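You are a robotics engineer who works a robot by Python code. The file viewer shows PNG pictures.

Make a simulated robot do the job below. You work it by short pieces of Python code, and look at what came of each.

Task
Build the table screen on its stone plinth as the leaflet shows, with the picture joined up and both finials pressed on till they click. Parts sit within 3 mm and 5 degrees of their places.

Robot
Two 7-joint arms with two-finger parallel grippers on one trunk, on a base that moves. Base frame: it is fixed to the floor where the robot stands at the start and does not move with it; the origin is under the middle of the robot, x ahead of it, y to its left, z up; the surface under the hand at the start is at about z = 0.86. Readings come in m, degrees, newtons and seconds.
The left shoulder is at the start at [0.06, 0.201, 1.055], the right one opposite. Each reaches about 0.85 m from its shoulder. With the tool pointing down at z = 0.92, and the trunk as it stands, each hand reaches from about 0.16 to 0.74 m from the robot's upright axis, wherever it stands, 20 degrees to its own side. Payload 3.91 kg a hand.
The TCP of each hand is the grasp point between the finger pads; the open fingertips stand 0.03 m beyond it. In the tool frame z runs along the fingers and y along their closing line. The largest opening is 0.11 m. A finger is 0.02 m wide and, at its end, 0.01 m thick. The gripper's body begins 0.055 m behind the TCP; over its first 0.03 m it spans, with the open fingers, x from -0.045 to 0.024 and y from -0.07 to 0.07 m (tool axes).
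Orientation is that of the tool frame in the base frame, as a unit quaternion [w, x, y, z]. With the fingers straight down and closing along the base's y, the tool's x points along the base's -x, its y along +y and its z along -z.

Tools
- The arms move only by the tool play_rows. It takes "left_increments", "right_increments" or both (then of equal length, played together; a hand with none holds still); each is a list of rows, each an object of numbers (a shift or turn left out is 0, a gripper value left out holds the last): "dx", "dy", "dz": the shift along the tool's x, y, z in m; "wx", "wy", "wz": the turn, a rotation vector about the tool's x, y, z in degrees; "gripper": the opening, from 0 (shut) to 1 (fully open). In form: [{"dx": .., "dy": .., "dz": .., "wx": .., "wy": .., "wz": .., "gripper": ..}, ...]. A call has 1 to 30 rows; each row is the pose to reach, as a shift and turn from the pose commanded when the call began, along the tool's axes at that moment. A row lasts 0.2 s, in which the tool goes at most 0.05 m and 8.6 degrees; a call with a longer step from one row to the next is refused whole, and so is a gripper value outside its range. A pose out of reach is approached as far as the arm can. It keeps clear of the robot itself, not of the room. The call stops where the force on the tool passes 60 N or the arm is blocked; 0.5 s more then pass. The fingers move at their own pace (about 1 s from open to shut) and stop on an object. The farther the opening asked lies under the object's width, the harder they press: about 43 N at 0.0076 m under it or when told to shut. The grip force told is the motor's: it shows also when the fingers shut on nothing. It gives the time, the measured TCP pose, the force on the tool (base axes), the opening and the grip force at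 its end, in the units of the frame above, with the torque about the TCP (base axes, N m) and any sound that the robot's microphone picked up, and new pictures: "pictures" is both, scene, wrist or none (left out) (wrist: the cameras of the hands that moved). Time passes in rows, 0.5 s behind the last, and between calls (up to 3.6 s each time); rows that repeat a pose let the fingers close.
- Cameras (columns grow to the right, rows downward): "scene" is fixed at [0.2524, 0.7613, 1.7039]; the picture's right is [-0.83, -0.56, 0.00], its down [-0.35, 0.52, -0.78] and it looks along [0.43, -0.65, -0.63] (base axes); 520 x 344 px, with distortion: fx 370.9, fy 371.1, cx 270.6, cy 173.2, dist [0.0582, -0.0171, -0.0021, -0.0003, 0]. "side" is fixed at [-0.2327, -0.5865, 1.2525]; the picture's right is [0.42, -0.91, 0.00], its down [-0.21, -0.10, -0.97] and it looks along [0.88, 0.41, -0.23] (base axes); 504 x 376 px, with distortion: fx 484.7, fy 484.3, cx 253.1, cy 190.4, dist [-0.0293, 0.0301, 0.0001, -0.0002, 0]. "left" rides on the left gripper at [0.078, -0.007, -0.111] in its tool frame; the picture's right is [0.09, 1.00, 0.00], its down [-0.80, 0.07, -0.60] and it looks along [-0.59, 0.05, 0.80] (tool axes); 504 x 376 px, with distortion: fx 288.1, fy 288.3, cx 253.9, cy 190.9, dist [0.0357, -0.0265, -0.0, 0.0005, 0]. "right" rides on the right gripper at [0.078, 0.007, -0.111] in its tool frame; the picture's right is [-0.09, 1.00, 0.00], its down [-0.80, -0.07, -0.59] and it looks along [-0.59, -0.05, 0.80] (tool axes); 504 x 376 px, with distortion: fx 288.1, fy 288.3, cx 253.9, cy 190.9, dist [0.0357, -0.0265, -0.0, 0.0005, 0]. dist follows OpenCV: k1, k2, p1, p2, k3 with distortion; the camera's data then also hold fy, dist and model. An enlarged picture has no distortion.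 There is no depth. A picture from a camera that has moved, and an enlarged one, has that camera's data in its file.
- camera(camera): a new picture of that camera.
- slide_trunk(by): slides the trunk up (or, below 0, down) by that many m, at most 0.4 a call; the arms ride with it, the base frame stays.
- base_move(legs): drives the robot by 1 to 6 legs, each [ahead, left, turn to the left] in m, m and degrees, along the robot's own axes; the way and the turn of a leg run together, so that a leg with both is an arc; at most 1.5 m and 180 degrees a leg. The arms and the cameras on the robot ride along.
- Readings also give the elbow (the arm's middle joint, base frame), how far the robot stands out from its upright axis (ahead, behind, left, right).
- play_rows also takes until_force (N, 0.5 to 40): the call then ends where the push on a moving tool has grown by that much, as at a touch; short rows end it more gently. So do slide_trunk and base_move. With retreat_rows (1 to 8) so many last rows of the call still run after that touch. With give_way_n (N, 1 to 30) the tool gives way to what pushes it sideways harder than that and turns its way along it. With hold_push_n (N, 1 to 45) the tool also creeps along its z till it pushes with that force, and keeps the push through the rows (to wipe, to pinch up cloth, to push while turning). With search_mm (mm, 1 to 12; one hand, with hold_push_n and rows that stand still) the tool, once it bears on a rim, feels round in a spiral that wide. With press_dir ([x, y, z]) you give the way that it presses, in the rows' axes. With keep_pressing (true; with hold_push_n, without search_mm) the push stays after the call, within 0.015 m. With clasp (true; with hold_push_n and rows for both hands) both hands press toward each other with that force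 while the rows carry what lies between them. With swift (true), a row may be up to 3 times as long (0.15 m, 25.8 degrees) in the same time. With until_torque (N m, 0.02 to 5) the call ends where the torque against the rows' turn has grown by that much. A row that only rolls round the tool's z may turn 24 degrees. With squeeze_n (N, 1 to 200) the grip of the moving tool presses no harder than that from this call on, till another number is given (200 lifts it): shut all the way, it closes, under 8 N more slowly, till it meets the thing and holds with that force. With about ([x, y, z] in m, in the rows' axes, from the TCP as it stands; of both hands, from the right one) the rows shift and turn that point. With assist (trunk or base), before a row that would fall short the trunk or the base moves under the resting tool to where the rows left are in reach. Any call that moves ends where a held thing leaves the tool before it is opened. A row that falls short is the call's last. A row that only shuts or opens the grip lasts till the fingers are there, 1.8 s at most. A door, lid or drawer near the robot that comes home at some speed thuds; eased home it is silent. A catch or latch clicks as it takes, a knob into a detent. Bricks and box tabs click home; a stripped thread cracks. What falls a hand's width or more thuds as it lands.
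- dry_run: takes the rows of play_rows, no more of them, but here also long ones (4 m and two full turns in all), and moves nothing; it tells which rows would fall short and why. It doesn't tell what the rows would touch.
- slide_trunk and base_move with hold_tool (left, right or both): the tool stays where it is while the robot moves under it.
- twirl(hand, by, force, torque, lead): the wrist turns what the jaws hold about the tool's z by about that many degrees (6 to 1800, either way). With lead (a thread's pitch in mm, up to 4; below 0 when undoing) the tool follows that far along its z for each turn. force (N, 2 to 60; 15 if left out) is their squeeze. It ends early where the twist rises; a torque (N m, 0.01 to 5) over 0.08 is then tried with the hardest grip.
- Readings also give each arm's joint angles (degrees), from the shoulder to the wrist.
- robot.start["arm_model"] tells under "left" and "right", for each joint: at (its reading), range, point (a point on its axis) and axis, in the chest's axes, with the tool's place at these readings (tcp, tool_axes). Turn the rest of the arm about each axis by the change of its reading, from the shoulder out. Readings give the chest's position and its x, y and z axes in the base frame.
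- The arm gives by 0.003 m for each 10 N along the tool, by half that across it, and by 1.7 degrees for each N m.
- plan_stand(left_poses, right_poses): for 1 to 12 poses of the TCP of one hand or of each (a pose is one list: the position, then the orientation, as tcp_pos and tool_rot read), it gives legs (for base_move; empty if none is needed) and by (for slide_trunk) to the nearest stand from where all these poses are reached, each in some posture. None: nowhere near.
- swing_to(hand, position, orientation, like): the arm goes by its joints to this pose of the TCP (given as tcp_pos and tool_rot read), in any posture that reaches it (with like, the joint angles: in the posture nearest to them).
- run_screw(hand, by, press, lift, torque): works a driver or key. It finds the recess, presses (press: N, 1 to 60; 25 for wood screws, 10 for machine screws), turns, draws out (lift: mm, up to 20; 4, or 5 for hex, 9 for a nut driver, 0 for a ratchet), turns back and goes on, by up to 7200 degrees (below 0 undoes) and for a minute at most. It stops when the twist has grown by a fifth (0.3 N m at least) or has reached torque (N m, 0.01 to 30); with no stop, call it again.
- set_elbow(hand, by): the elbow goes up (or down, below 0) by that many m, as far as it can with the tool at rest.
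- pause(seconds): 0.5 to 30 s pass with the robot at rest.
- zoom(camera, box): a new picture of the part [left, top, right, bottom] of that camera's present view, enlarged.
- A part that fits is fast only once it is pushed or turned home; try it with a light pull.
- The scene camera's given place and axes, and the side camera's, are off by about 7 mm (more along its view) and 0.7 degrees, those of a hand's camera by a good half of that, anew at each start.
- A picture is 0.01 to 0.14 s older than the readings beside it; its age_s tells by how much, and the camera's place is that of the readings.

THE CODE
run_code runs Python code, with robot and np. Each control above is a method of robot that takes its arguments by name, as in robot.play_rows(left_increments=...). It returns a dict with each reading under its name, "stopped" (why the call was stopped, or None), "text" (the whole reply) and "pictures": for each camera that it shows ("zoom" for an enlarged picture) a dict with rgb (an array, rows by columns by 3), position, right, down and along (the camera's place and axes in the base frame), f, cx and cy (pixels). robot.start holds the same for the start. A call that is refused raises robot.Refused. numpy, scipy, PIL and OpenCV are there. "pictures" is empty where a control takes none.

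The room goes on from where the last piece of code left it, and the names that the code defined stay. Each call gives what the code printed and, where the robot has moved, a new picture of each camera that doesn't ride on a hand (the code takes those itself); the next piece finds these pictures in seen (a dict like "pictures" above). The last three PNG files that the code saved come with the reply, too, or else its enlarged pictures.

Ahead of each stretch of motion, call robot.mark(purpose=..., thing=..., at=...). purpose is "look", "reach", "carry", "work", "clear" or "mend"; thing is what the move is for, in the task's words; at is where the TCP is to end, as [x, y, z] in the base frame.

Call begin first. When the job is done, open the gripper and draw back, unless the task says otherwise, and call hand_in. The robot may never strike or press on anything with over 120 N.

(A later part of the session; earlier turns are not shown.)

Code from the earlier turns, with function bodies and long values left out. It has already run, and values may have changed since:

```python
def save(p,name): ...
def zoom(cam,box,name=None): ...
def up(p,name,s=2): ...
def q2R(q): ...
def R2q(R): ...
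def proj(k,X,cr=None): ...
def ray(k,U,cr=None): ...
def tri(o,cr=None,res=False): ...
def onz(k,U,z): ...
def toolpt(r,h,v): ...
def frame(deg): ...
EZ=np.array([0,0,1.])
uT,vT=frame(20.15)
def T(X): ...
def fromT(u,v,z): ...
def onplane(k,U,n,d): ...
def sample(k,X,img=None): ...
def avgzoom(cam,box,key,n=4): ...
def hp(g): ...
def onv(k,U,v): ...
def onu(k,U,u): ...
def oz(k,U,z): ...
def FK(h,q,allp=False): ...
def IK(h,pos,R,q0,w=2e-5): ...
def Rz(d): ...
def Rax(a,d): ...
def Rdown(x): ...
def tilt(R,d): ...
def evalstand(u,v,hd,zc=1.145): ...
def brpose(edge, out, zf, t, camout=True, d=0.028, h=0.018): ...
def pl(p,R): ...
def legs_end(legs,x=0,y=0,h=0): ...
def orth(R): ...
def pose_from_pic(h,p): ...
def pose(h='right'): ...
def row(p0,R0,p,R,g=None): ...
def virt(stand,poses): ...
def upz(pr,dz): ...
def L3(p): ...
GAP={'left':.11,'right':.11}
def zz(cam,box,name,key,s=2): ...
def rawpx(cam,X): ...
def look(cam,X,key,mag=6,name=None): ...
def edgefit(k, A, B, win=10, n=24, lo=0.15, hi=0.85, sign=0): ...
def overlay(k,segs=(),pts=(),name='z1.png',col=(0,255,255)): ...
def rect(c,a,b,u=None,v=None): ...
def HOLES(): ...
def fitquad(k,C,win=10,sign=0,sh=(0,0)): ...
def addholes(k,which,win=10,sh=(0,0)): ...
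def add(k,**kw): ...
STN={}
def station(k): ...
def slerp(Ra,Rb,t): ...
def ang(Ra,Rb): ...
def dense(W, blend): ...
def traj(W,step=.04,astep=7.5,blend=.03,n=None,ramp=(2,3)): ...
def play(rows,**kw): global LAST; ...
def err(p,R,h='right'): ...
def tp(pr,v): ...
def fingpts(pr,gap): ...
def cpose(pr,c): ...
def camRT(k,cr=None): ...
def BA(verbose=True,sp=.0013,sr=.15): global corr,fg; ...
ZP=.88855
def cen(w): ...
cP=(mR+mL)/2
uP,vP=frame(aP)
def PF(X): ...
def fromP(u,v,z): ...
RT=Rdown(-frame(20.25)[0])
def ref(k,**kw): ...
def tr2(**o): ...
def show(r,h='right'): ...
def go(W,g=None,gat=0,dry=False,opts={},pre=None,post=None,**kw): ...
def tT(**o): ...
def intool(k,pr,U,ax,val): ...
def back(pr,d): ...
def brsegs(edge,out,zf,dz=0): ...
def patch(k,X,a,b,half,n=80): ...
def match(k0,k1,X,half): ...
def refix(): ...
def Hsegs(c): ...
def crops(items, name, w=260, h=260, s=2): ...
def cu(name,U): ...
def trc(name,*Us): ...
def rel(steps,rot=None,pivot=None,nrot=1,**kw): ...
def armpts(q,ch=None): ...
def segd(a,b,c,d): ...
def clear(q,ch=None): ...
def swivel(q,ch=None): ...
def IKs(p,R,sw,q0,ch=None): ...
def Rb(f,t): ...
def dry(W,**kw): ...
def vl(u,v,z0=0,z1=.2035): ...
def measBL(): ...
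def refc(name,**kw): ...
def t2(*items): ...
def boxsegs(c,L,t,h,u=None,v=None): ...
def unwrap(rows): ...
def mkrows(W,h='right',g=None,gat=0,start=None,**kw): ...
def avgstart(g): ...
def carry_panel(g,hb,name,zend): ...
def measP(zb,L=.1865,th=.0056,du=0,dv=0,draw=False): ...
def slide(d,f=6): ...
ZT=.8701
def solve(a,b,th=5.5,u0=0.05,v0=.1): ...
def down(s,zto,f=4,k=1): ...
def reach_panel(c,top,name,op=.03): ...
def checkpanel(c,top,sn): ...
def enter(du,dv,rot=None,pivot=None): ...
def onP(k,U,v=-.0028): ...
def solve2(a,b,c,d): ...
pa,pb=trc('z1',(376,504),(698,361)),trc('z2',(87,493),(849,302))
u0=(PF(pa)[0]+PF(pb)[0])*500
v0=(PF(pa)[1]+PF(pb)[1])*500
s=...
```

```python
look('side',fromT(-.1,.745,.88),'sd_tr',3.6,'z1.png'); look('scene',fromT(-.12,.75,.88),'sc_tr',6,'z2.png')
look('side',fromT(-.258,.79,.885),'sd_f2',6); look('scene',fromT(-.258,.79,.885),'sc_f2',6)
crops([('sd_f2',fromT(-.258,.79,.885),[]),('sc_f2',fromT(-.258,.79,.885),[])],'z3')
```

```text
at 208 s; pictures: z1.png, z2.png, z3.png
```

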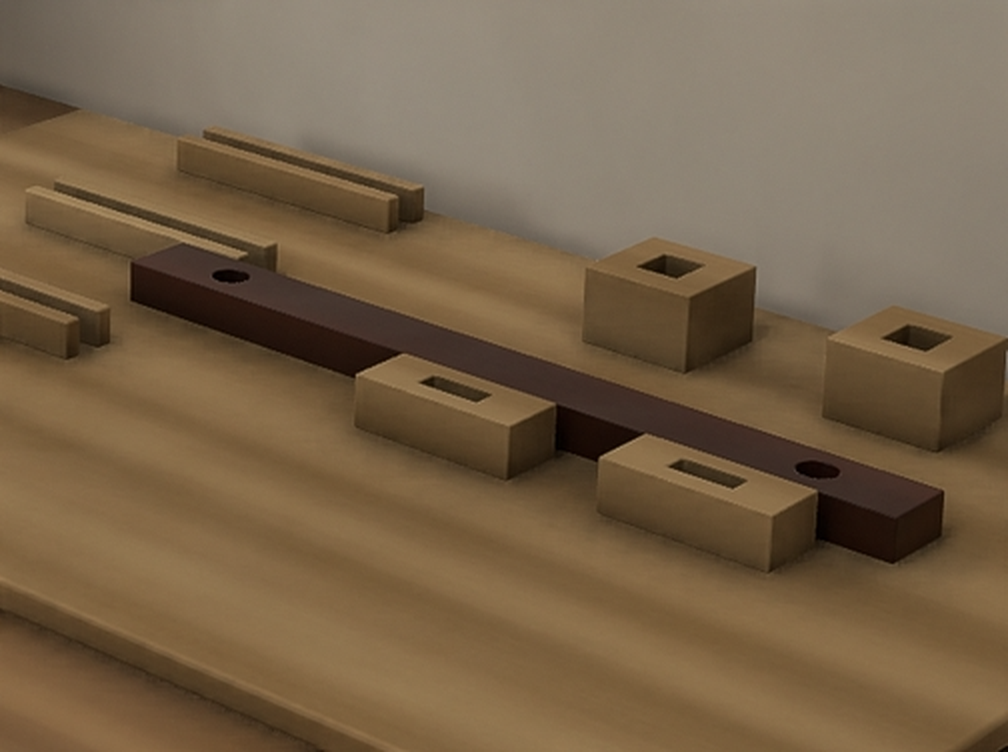

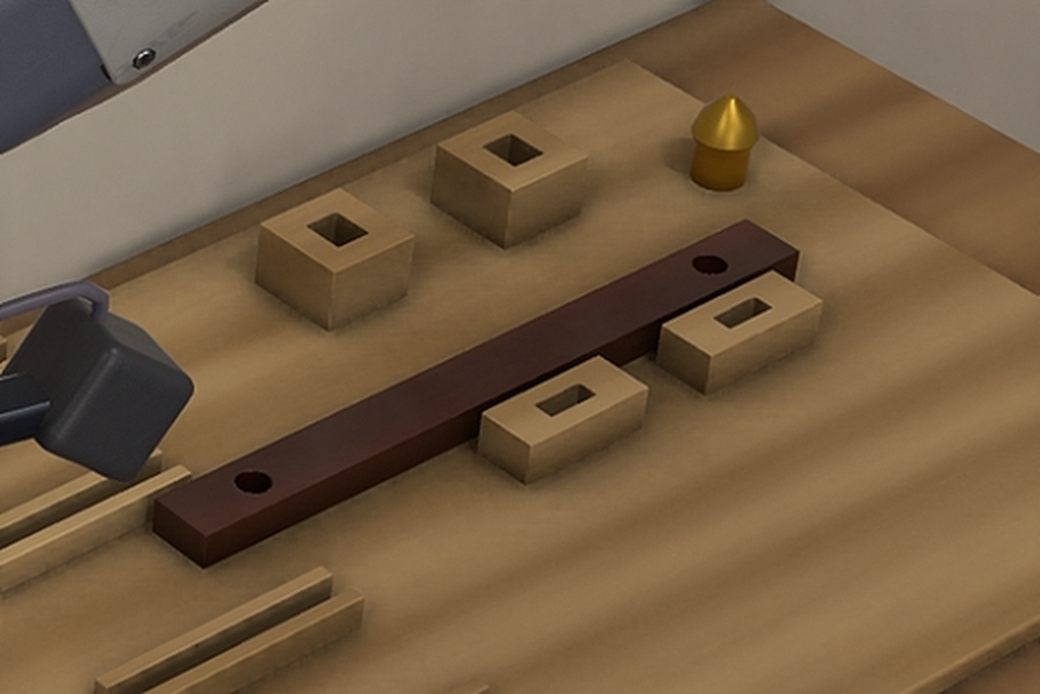

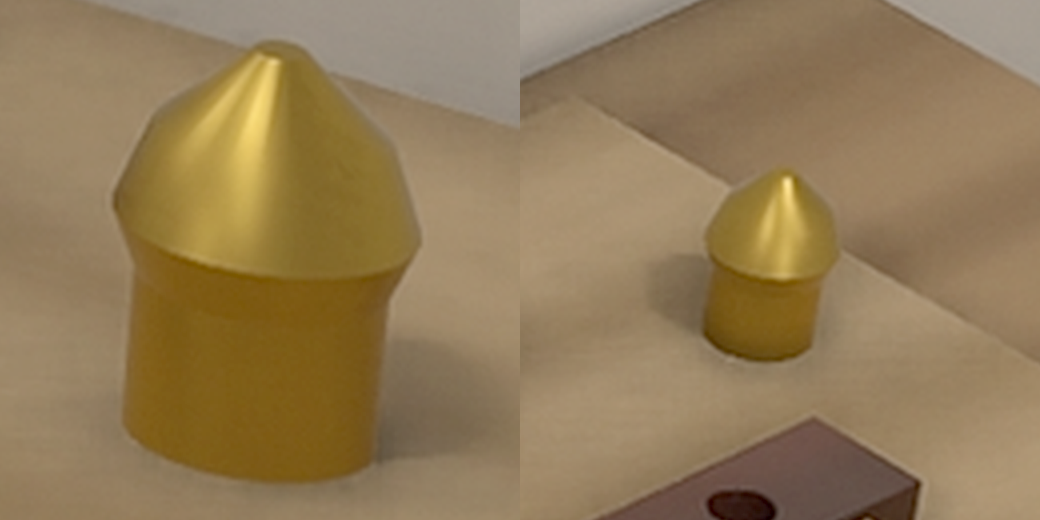

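```python
hL=tT(sd_tr=(231,276),sc_tr=(253,482)); hR=tT(sd_tr=(817,470),sc_tr=(710,264))
cs=[tT(sd_tr=(131,261),sc_tr=(206,535)),tT(sd_tr=(182,243),sc_tr=(156,499)),tT(sd_tr=(895,518),sc_tr=(799,251)),tT(sd_tr=(944,491),sc_tr=(747,219))]
print('holder');tT(sd_tr=(402,354),sc_tr=(482,413))
f2=tT(**dict([cu('z3',(279,47)),cu('z3',(786,174))]))
rs=camRT('sd_f2')[0][:,2].copy(); rs[2]=0; rs=(f2-camRT('sd_f2')[1])*[1,1,0]; rs/=np.linalg.norm(rs)
for U in [(113,203),(422,240),(123,415),(376,448),(134,278),(391,305),(152,122),(393,150)]:
    X=onplane(*cu('z3',U),rs,rs@f2); print(round(np.linalg.norm((X-f2)[:2])*1000,1),round((X[2]-ZT)*1000,1))
cT=(np.mean(cs,0)+(hL+hR)/2)/2; d=(cs[0]+cs[1]-cs[2]-cs[3]); aT=np.degrees(np.arctan2(d[0],d[1])); uQ,vQ=frame(aT); print(T(cT),aT,np.linalg.norm(hL-hR))
OFF=.039; cT[2]=ZT
g=(cT+OFF*uQ+.0325*EZ,Rdown(-uQ))
robot.mark(purpose='reach',thing='top rail',at=L3(g[0]))
p0,R0=pose(); pu=p0.copy(); pu[2]=ZP+.295
r=go([(pu,R0),(fromP(-.14,.12,.28),slerp(R0,g[1],.3)),(g[0]+.11*EZ,g[1]),(g[0]+.024*EZ,g[1])],pre=.042,blend=[.04,.1,.05],ramp=(1,3))
STN['r18']=pose(); zz('right',[100,0,400,224],None,'r18_a')
overlay('r18_a',segs=boxsegs(cT+.0125*EZ,.26,.0235,0,uQ,vQ),name='z1.png')
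look('side',g[0]-.015*EZ,'sd_b',5); overlay('sd_b',pts=proj('sd_b',np.array(fingpts(STN['r18'],GAP['right']))),name='z2.png')
look('scene',cP+.2*EZ,'sc_t',4,'z3.png')
```

```text
[  0.12 746.28 882.47] [0.18, 0.18]
   [-199.71  744.2   882.75] [0.08, 0.08]
   [ 29.85 734.74 882.59] [0.07, 0.07]
   [ 29.46 757.87 882.31] [0.26, 0.26]
   [-229.02  732.19  882.54] [0.03, 0.03]
   [-229.63  755.58  882.59] [0.04, 0.04]
holder
   [-78.32 727.04 885.38] [0.03, 0.03]
   [-257.22  791.38  901.93] [0.19, 0.19]
11.1 17.3
11.7 17.7
9.1 -0.2
9.7 -0.0
9.1 11.3
9.8 12.0
8.7 24.5
9.0 24.8
[-0.0998  0.7452  0.8826] 20.68544120855756 0.19984457186550675
t 213.5 stopped None | F [ 0.4 -0.6 -0.1] M [ 0.01 -0.03  0.  ] gap 0.0421 grip 0.1 q [57.0, 37.9, -40.4, 82.6, 29.8, 49.2, -126.5] elbow [0.08  0.553 1.332] [-0.586, 0.004]
pose [-0.0619  0.7439  0.9223] err mm [-1.11 -1.63 -4.3 ] deg [ 0.18 -0.13 -0.13]
at 214 s; pictures: scene, side, z1.png, z2.png, z3.png
```

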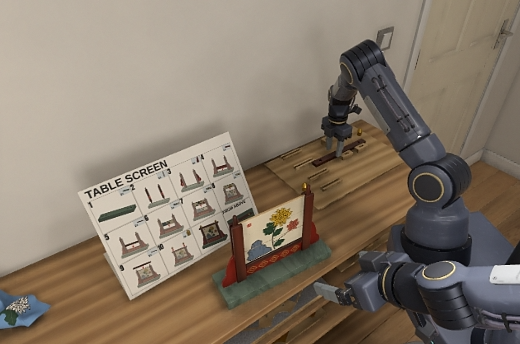

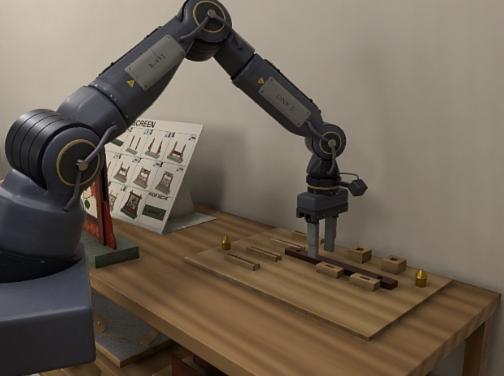

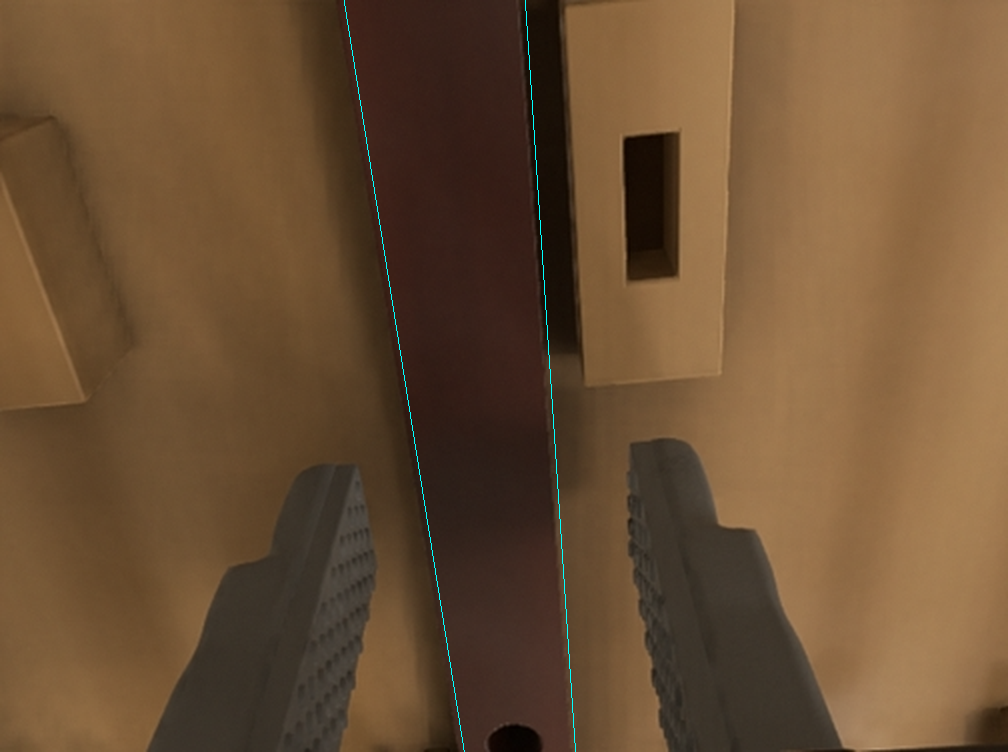

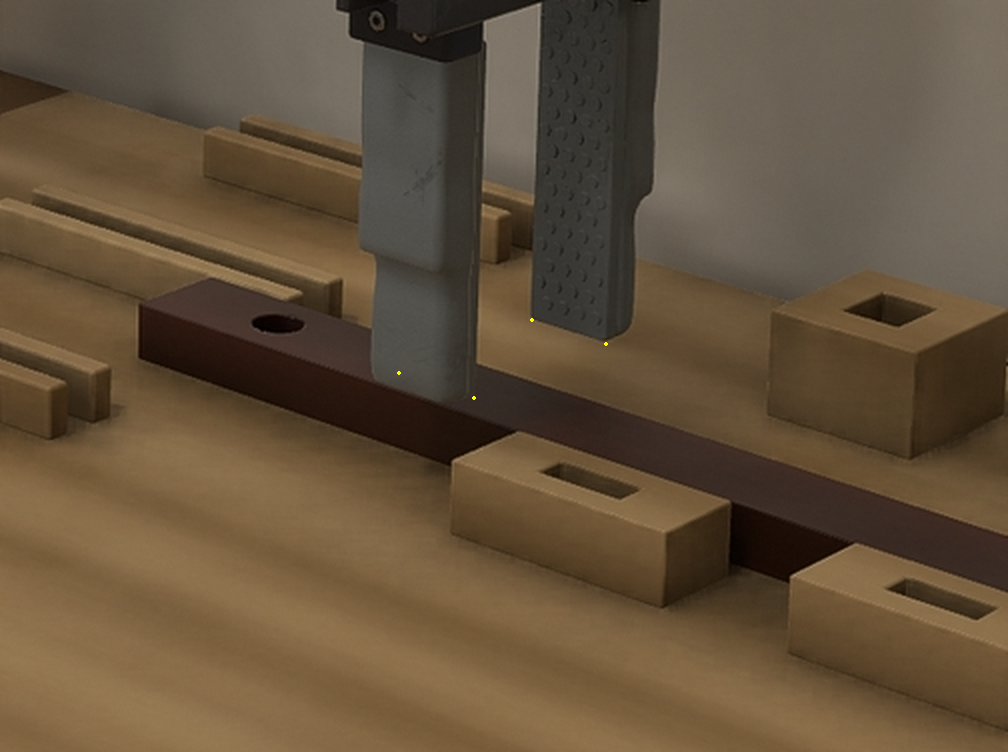

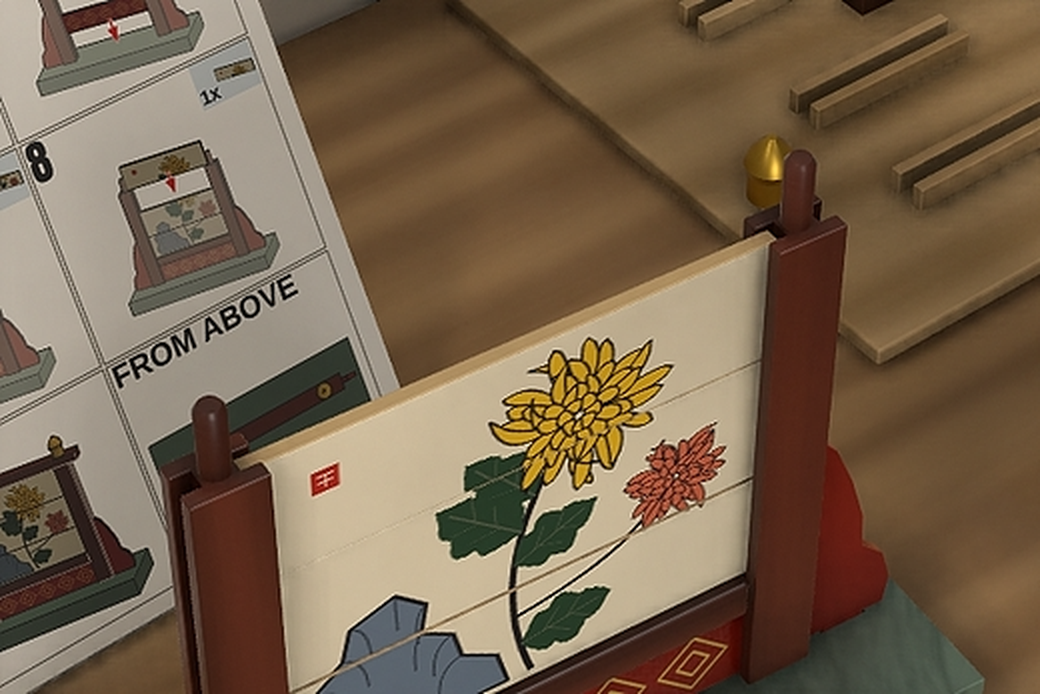

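```python
r=go([(g[0]+.0003*vT,g[1])],step=.012,post=0,ramp=(1,2))
def measT(zb):
    refix()
    for s,nm,t in((1,'z1','L'),(-1,'z2','R')):
        X=fromP(s*.112,0,zb)
        look('left',X,'lc_t'+t,4); look('scene',X,'sc_t'+t,6)
        crops([('lc_t'+t,X,[]),('sc_t'+t,X,[])],nm,w=300,h=300)
if r and 0.02<r['right_finger_gap']<.026:
    r=carry_panel(g,.0335,'top rail',.2035); measT(.238)
```

```text
t 215.6 stopped None | F [-0.4  0.  -0.2] M [-0.01  0.03 -0.02] gap 0.0232 grip 43.2 q [58.3, 40.1, -38.7, 81.9, 31.0, 47.6, -127.0] elbow [0.078 0.564 1.321] [-0.586, 0.004]
pose [-0.0606  0.7459  0.9045] err mm [0.21 0.08 1.88] deg [ 0.09  0.21 -0.16]
t 220.4 stopped None | F [ 0.   0.3 -0.1] M [-0.    0.05 -0.03] gap 0.0232 grip 43.0 q [-21.5, 23.0, -20.3, 85.2, -12.9, 74.1, -12.9] elbow [0.171 0.383 1.447] [-0.586, 0.004]
pose [0.4575 0.4783 1.1605] err mm [-1.3  -1.32  2.4 ] deg [-0.21  0.15  0.22]
left cam 1 refs [ 0.47  0.37 -0.05] [-0.033  0.036 -0.027] res 0.1
at 220 s; pictures: scene, side, z1.png, z2.png
```

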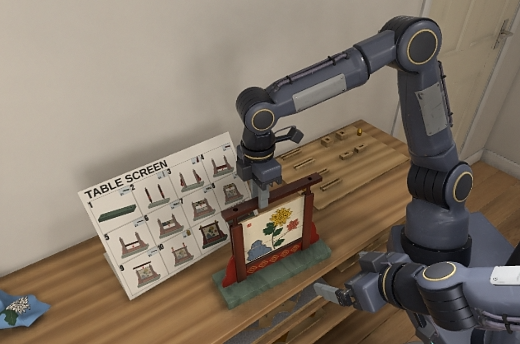

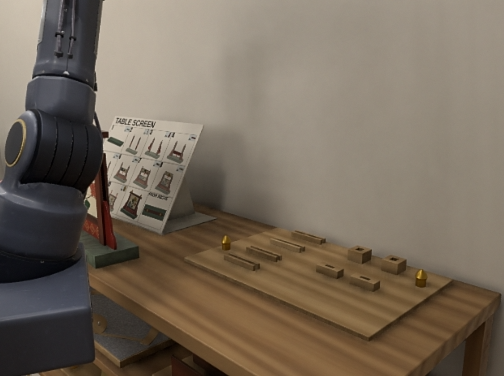

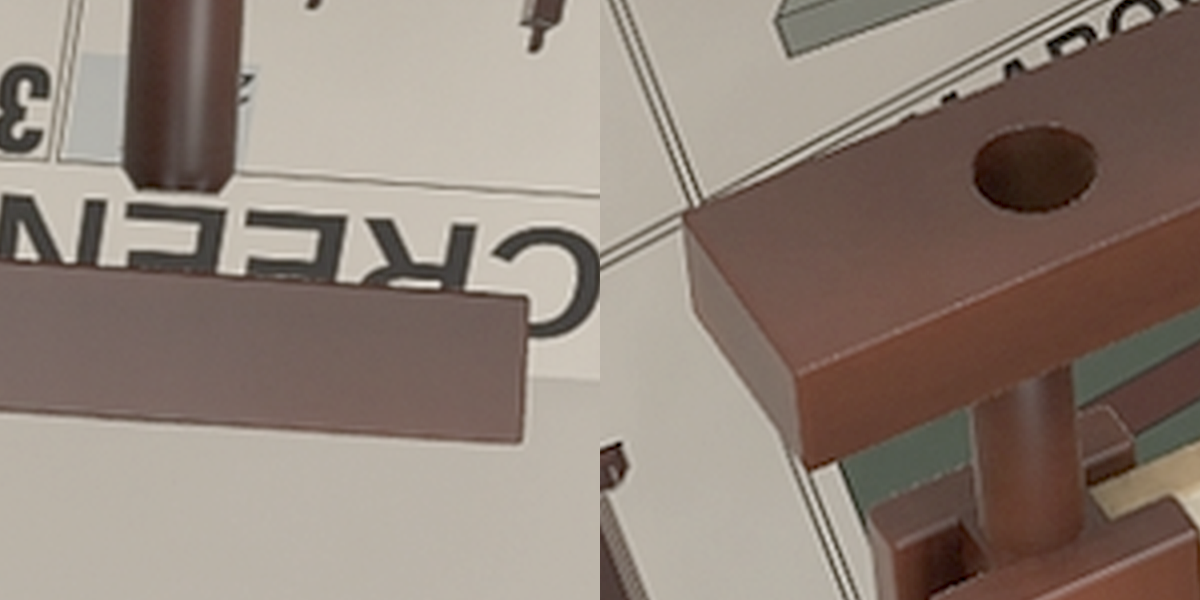

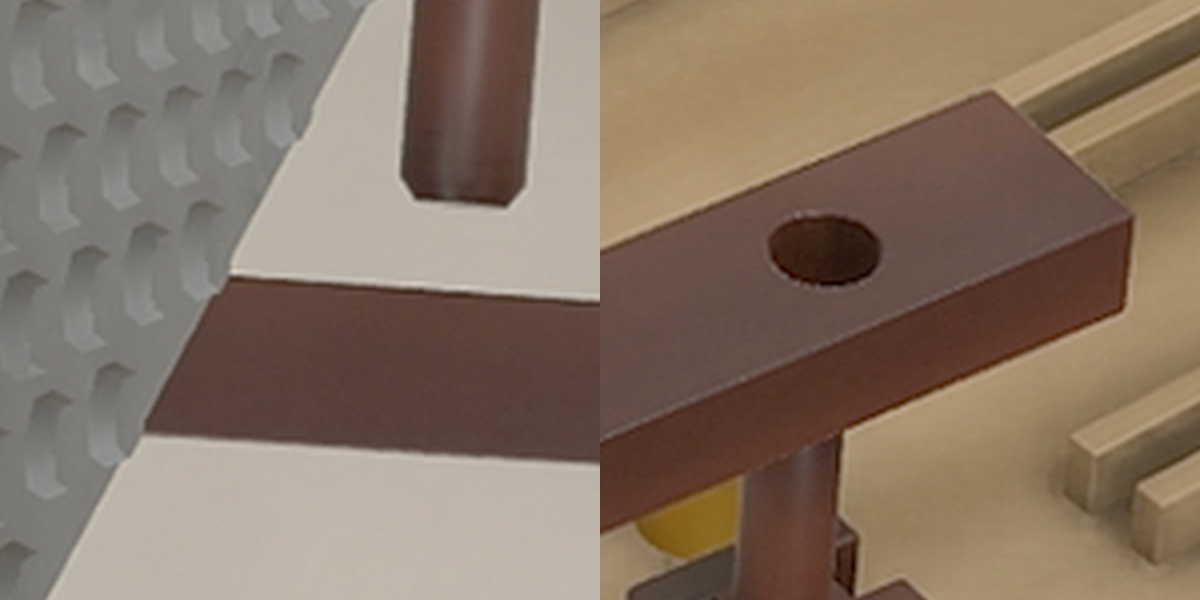

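```python
a=trc('z1',(522,444),(798,373)); trc('z1',(530,296),(807,471))
def zat(nm,U,v): return onplane(*cu(nm,U),vP,vP@cP+v)
zl=zat('z1',(170,421),-.012)[2]; zr=zat('z2',(455,453),-.012)[2]
HL=onz(*cu('z1',(1035,168)),zl); HR=onz(*cu('z2',(825,249)),zr); print('holes',PF(HL)*1000,PF(HR)*1000)
print('dia',np.linalg.norm(onz(*cu('z1',(973,172)),zl)-onz(*cu('z1',(1098,164)),zl)))
print('pins',PF(zat('z1',(178,190),0))*1000,PF(zat('z2',(462,204),0))*1000)
print('right end',PF(onz(*cu('z2',(1132,216)),zr))*1000,PF(onz(*cu('z2',(993,88)),zr))*1000)
print('post L back corner',PF(onz(*cu('z1',(871,504)),ZP+.2032))*1000)
```

```text
[127.8  -13.58 249.24] [0.26, 0.26]
   [127.9  -13.28 236.56] [0.24, 0.24]
holes [ 98.4681  -1.8223 249.4144] [-101.4595   -0.4893  249.6315]
dia 0.011312278864679469
pins [100.3313  -0.     229.0658] [-100.099   -0.     229.27 ]
right end [-130.7403  -12.3286  249.6315] [-131.2203   11.5071  249.6315]
post L back corner [113.1434   9.7442 203.2   ]
at 220 s; pictures: none, as the robot has not moved
```

```python
du,dv=1.3,1.3
r=rel([(du,dv,-1),(du,dv,-3),(du,dv,-5)],rot=(0,0,-.38),pivot=(HL+HR)/2,until_force=4); measT(.234)
```

```text
t 221.4 stopped None | F [ 0.2 -0.2 -0.7] M [-0.01  0.   -0.02] gap 0.0232 grip 43.2 q [-21.0, 23.6, -20.4, 85.0, -12.7, 73.5, -12.8] elbow [0.172 0.383 1.449] [-0.586, 0.004]
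moved [ 2.7  2.6 -4.4] at [ 40.2   1.4 267.5]
left cam 1 refs [ 0.46  0.3  -0.02] [-0.026  0.036 -0.026] res 0.1
at 221 s; pictures: scene, side, z1.png, z2.png
```

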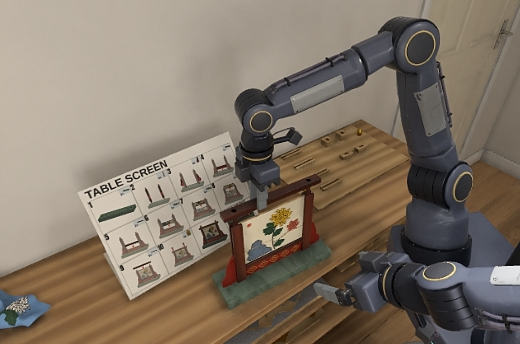

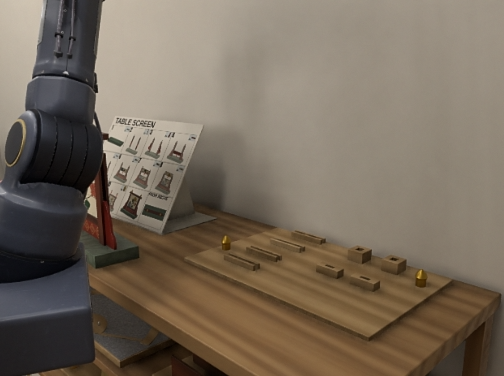

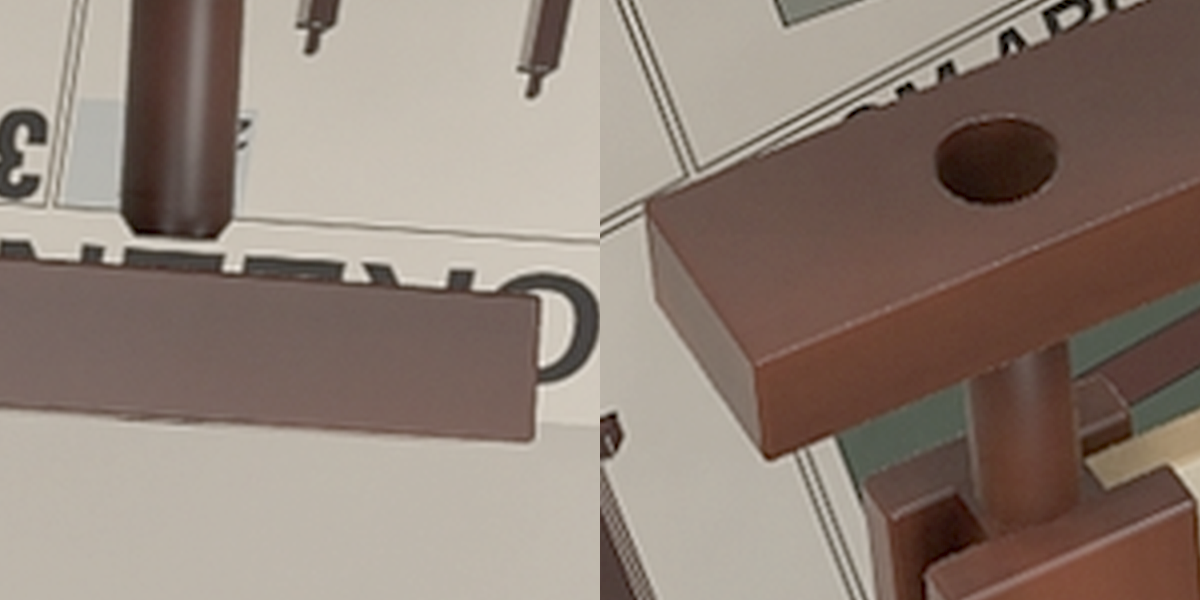

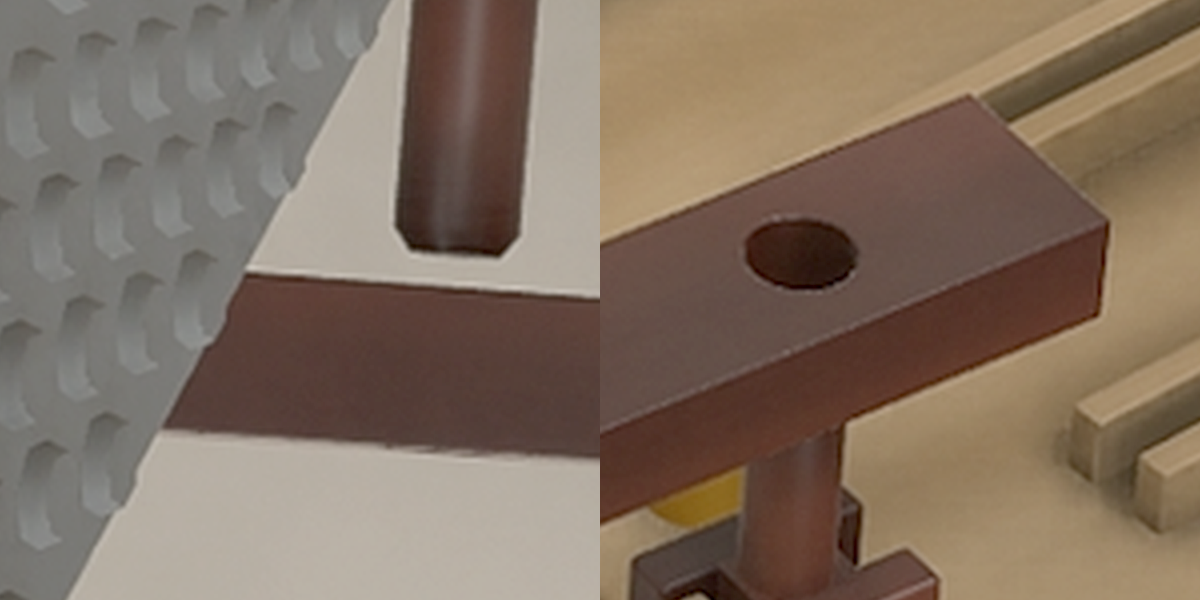

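```python
a=trc('z1',(535,440),(756,366)); trc('z1',(541,295),(768,461))
zl=zat('z1',(180,270),-.012)[2]+.0127; zr=zat('z2',(455,287),-.012)[2]+.0127
HL=onz(*cu('z1',(996,160)),zl); HR=onz(*cu('z2',(801,253)),zr); A,B=PF(HL)*1000,PF(HR)*1000; print('holes',A,B)
pu_=(PF(zat('z1',(176,236),0))[0]+PF(zat('z2',(457,255),0))[0])*500; print(pu_)
du=pu_+.15-(A[0]+B[0])/2; dv=-(A[1]+B[1])/2; yw=np.degrees((A[1]-B[1])/200); print(du,dv,yw)
if abs(du)<2 and abs(dv)<2:
    r=rel([(du,dv,-z) for z in (.3,1.5,3,4.5,6,8,11,15,19,23,26.5,29,31,33,35)],rot=(0,0,yw),pivot=(HL+HR)/2,until_force=7)
    look('left',cP+.2*EZ,'lc_a',2.2,'z1.png'); look('scene',cP+.21*EZ,'sc_t',4,'z2.png')
```

```text
[130.29 -10.34 244.84] [0.3, 0.3]
   [130.16 -10.09 232.34] [0.23, 0.23]
holes [100.8724   1.0142 245.3929] [-99.2566   0.7039 245.272 ]
0.16216732429175096
-0.49572465216583905 -0.8590269149927257 0.0889016435916979
t 224.9 stopped stopped in row 15 (right hand): the force on the tool changed by as much as was asked; the commanded pose now lies on the row's line, as far along as the tool got | F [-0.8  0.7 -0.3] M [-0.    0.05  0.01] gap 0.0232 grip 43.1 q [-20.0, 24.9, -20.4, 88.7, -12.6, 68.5, -12.6] elbow [0.181 0.383 1.448] [-0.585, 0.005]
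moved [ -2.3  -2.5 -29.5] at [ 38.   -1.1 238. ]
at 225 s; pictures: scene, side, z1.png, z2.png
```

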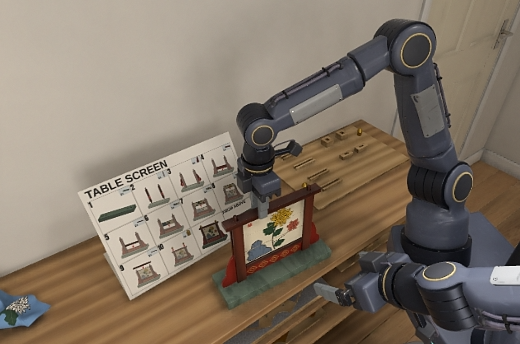

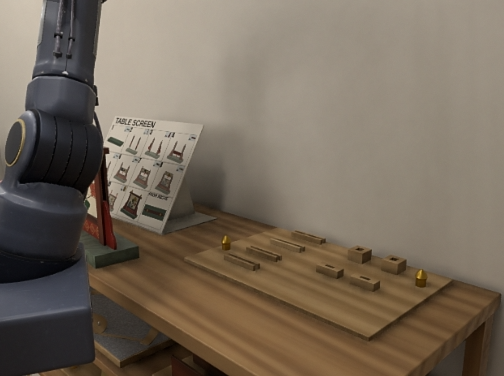

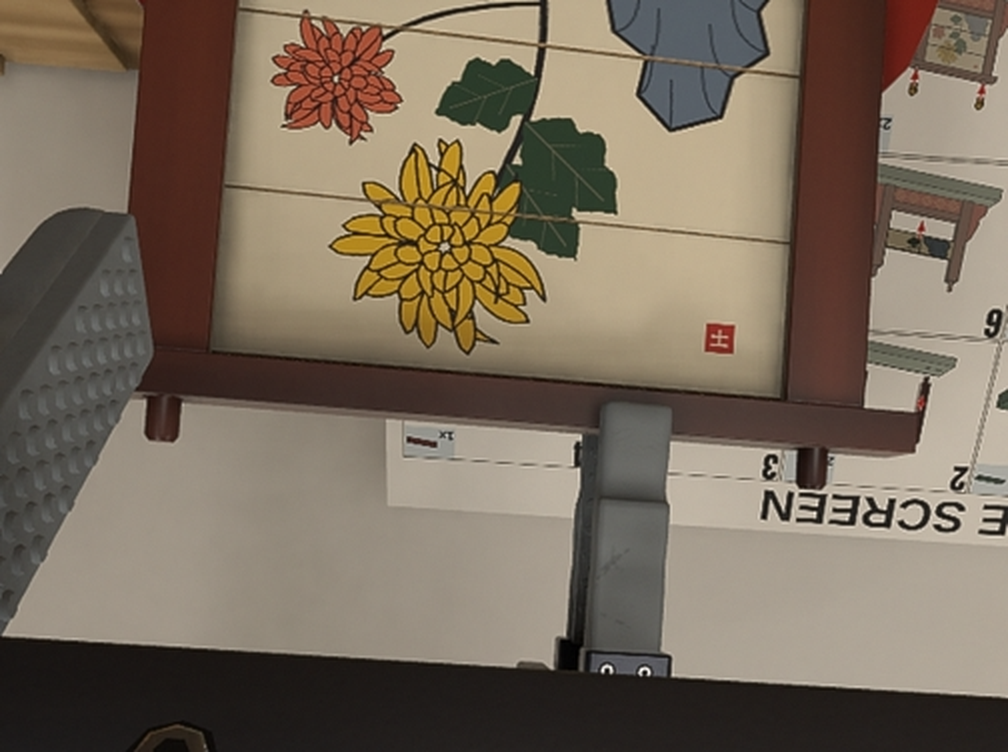

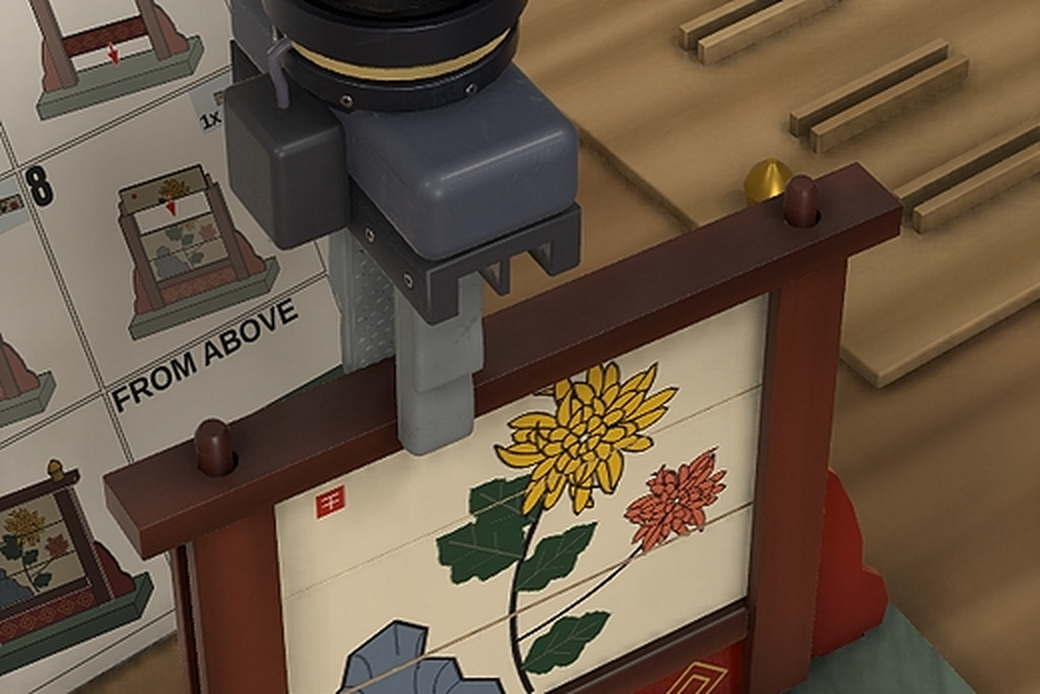

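```python
f1=fromT(.1457,.6665,ZT)
g=(f1+.035*EZ,RT)
robot.mark(purpose='reach',thing='finial',at=L3(g[0]))
p0,R0=pose(); pu=p0.copy(); pu[2]=ZP+.305
r=go([(pu,R0),(fromP(-.13,.11,.28),slerp(R0,g[1],.4)),(g[0]+.12*EZ,g[1]),(g[0]+.028*EZ,g[1])],pre=.044,blend=[.03,.1,.05],ramp=(1,3))
def finsegs(c,k):
    R,t=camRT(k); d=(c-t); S=[]
    for rad,h in((.0094,0),(.0114,.0175),(.002,.032)):
        pts=[c+h*EZ+rad*(np.cos(a)*uT+np.sin(a)*vT) for a in np.linspace(0,2*np.pi,25)]; S+=list(zip(pts[:-1],pts[1:]))
    return S
def checkfin(c,sn):
    STN[sn]=pose(); k=sn+'_a'; look('right',c+.02*EZ,k,3)
    overlay(k,segs=finsegs(c,k),name='z1.png')
    look('side',c+.025*EZ,'sd_b',6); overlay('sd_b',segs=finsegs(c,'sd_b'),pts=proj('sd_b',np.array(fingpts(STN[sn],GAP['right']))),name='z2.png')
checkfin(f1,'r19')
```

```text
t 229.4 stopped None | F [ 0.5 -0.2  0.2] M [-0.02 -0.03  0.02] gap 0.0441 grip 0.1 q [29.7, 27.6, -32.6, 105.0, 6.4, 34.7, -86.0] elbow [0.134 0.493 1.394] [-0.585, 0.005]
pose [0.1458 0.6663 0.9328] err mm [ 0.08 -0.19 -0.32] deg [ 0.48 -0.12  0.13]
at 229 s; pictures: scene, side, z1.png, z2.png
```

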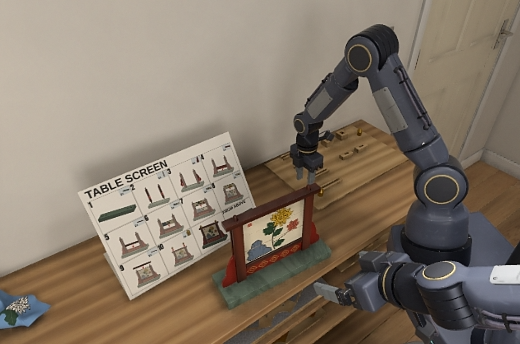

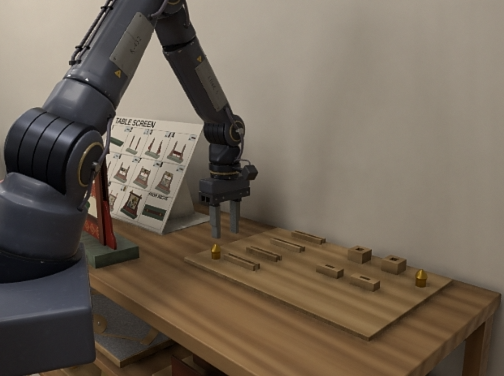

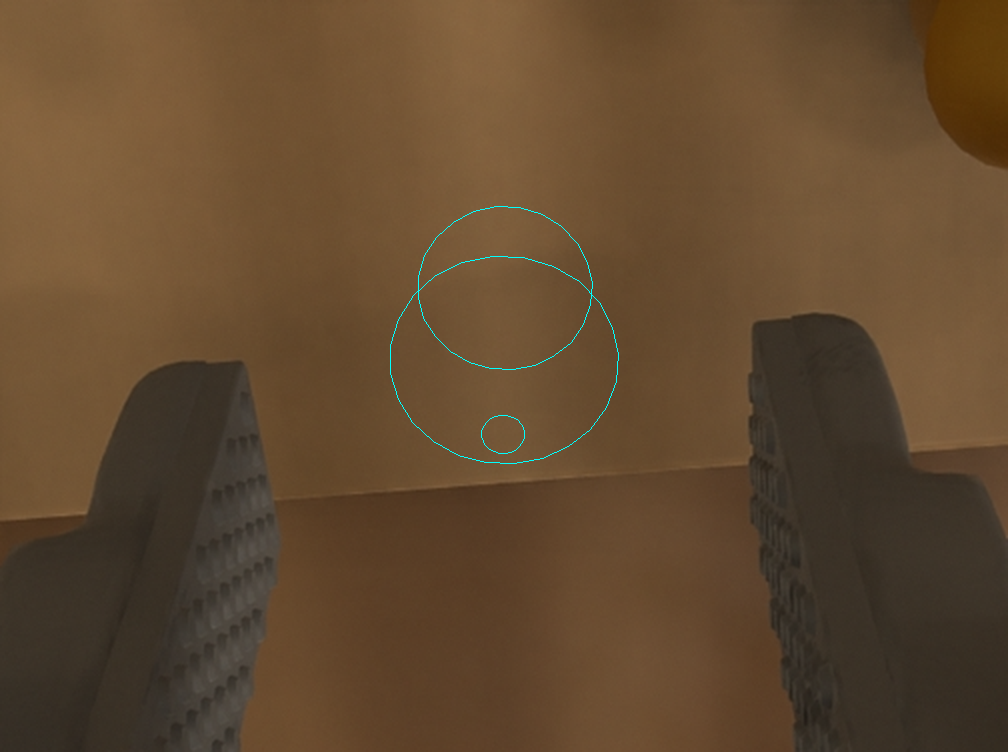

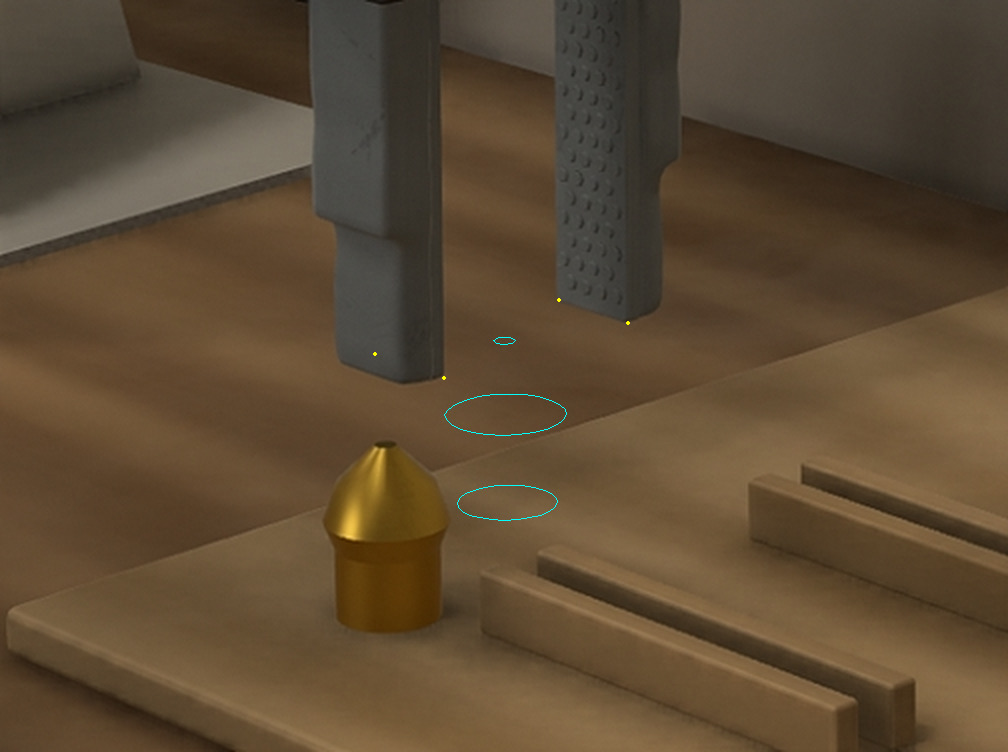

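```python
f1=onz('sd_b',(386,444),ZT+.0318); f1[2]=ZT; print(T(f1))
checkfin(f1,'r19')
look('scene',cP+.12*EZ,'sc_t',2.2,'z3.png')
```

```text
[0.1189 0.6144 0.8701]
at 229 s; pictures: z1.png, z2.png, z3.png
```

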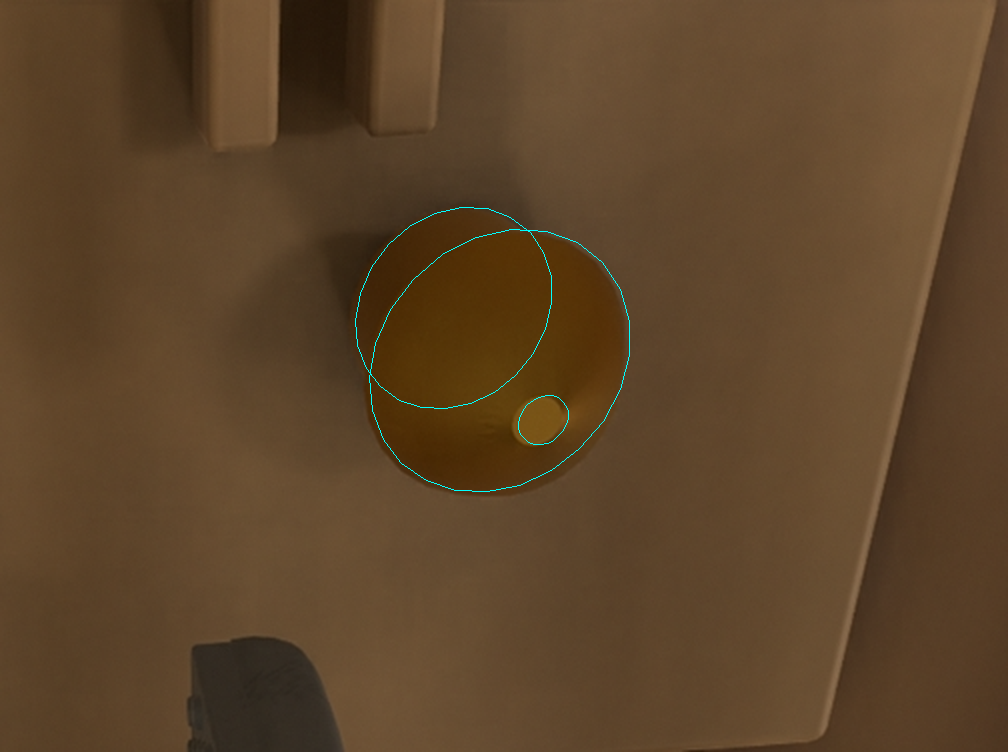

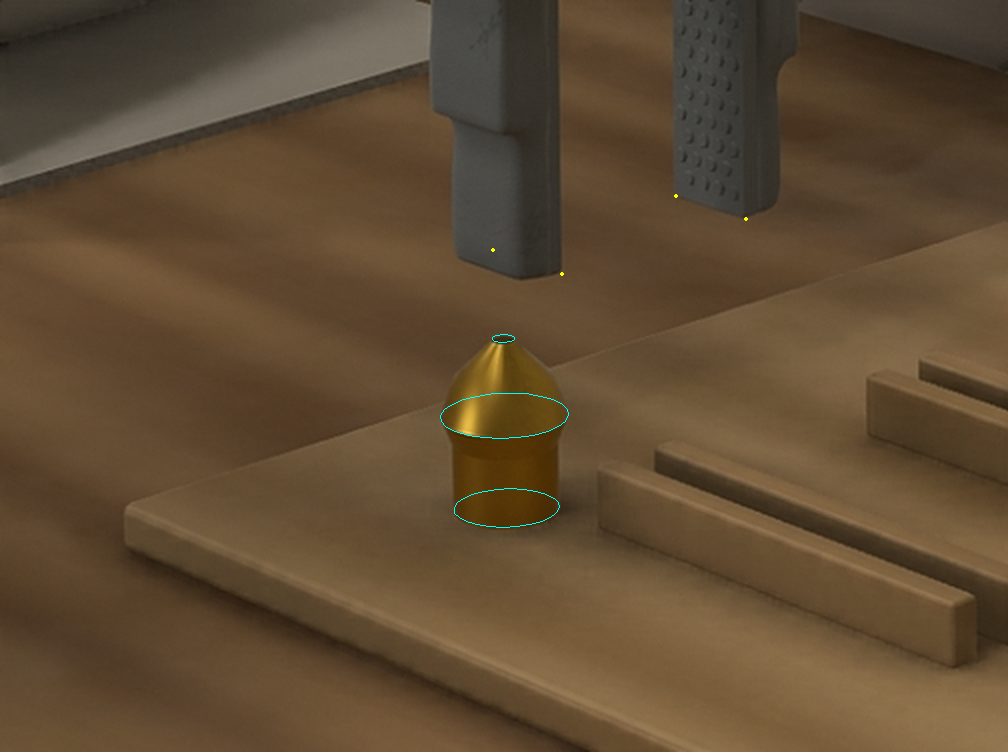

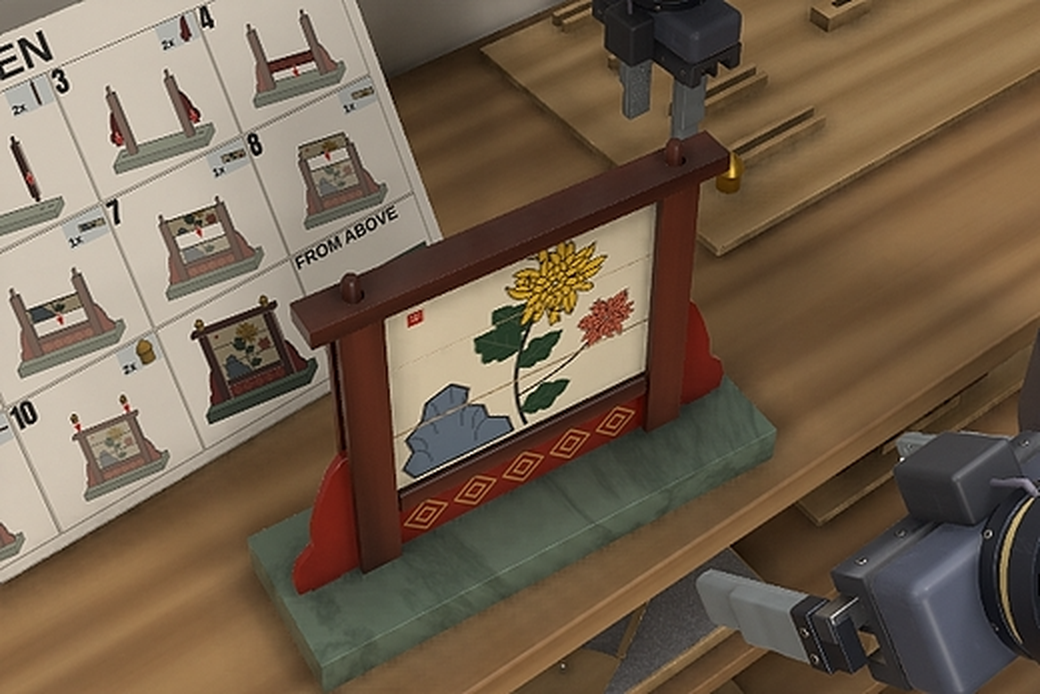

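```python
p,R=pose(); print(T(p), T(f1), T(f2))
checkfin(f1,'r21')
```

```text
[0.1458 0.6663 0.9328] [0.1189 0.6144 0.8701] [-0.2572  0.7914  0.9019]
at 229 s; pictures: z1.png, z2.png
```

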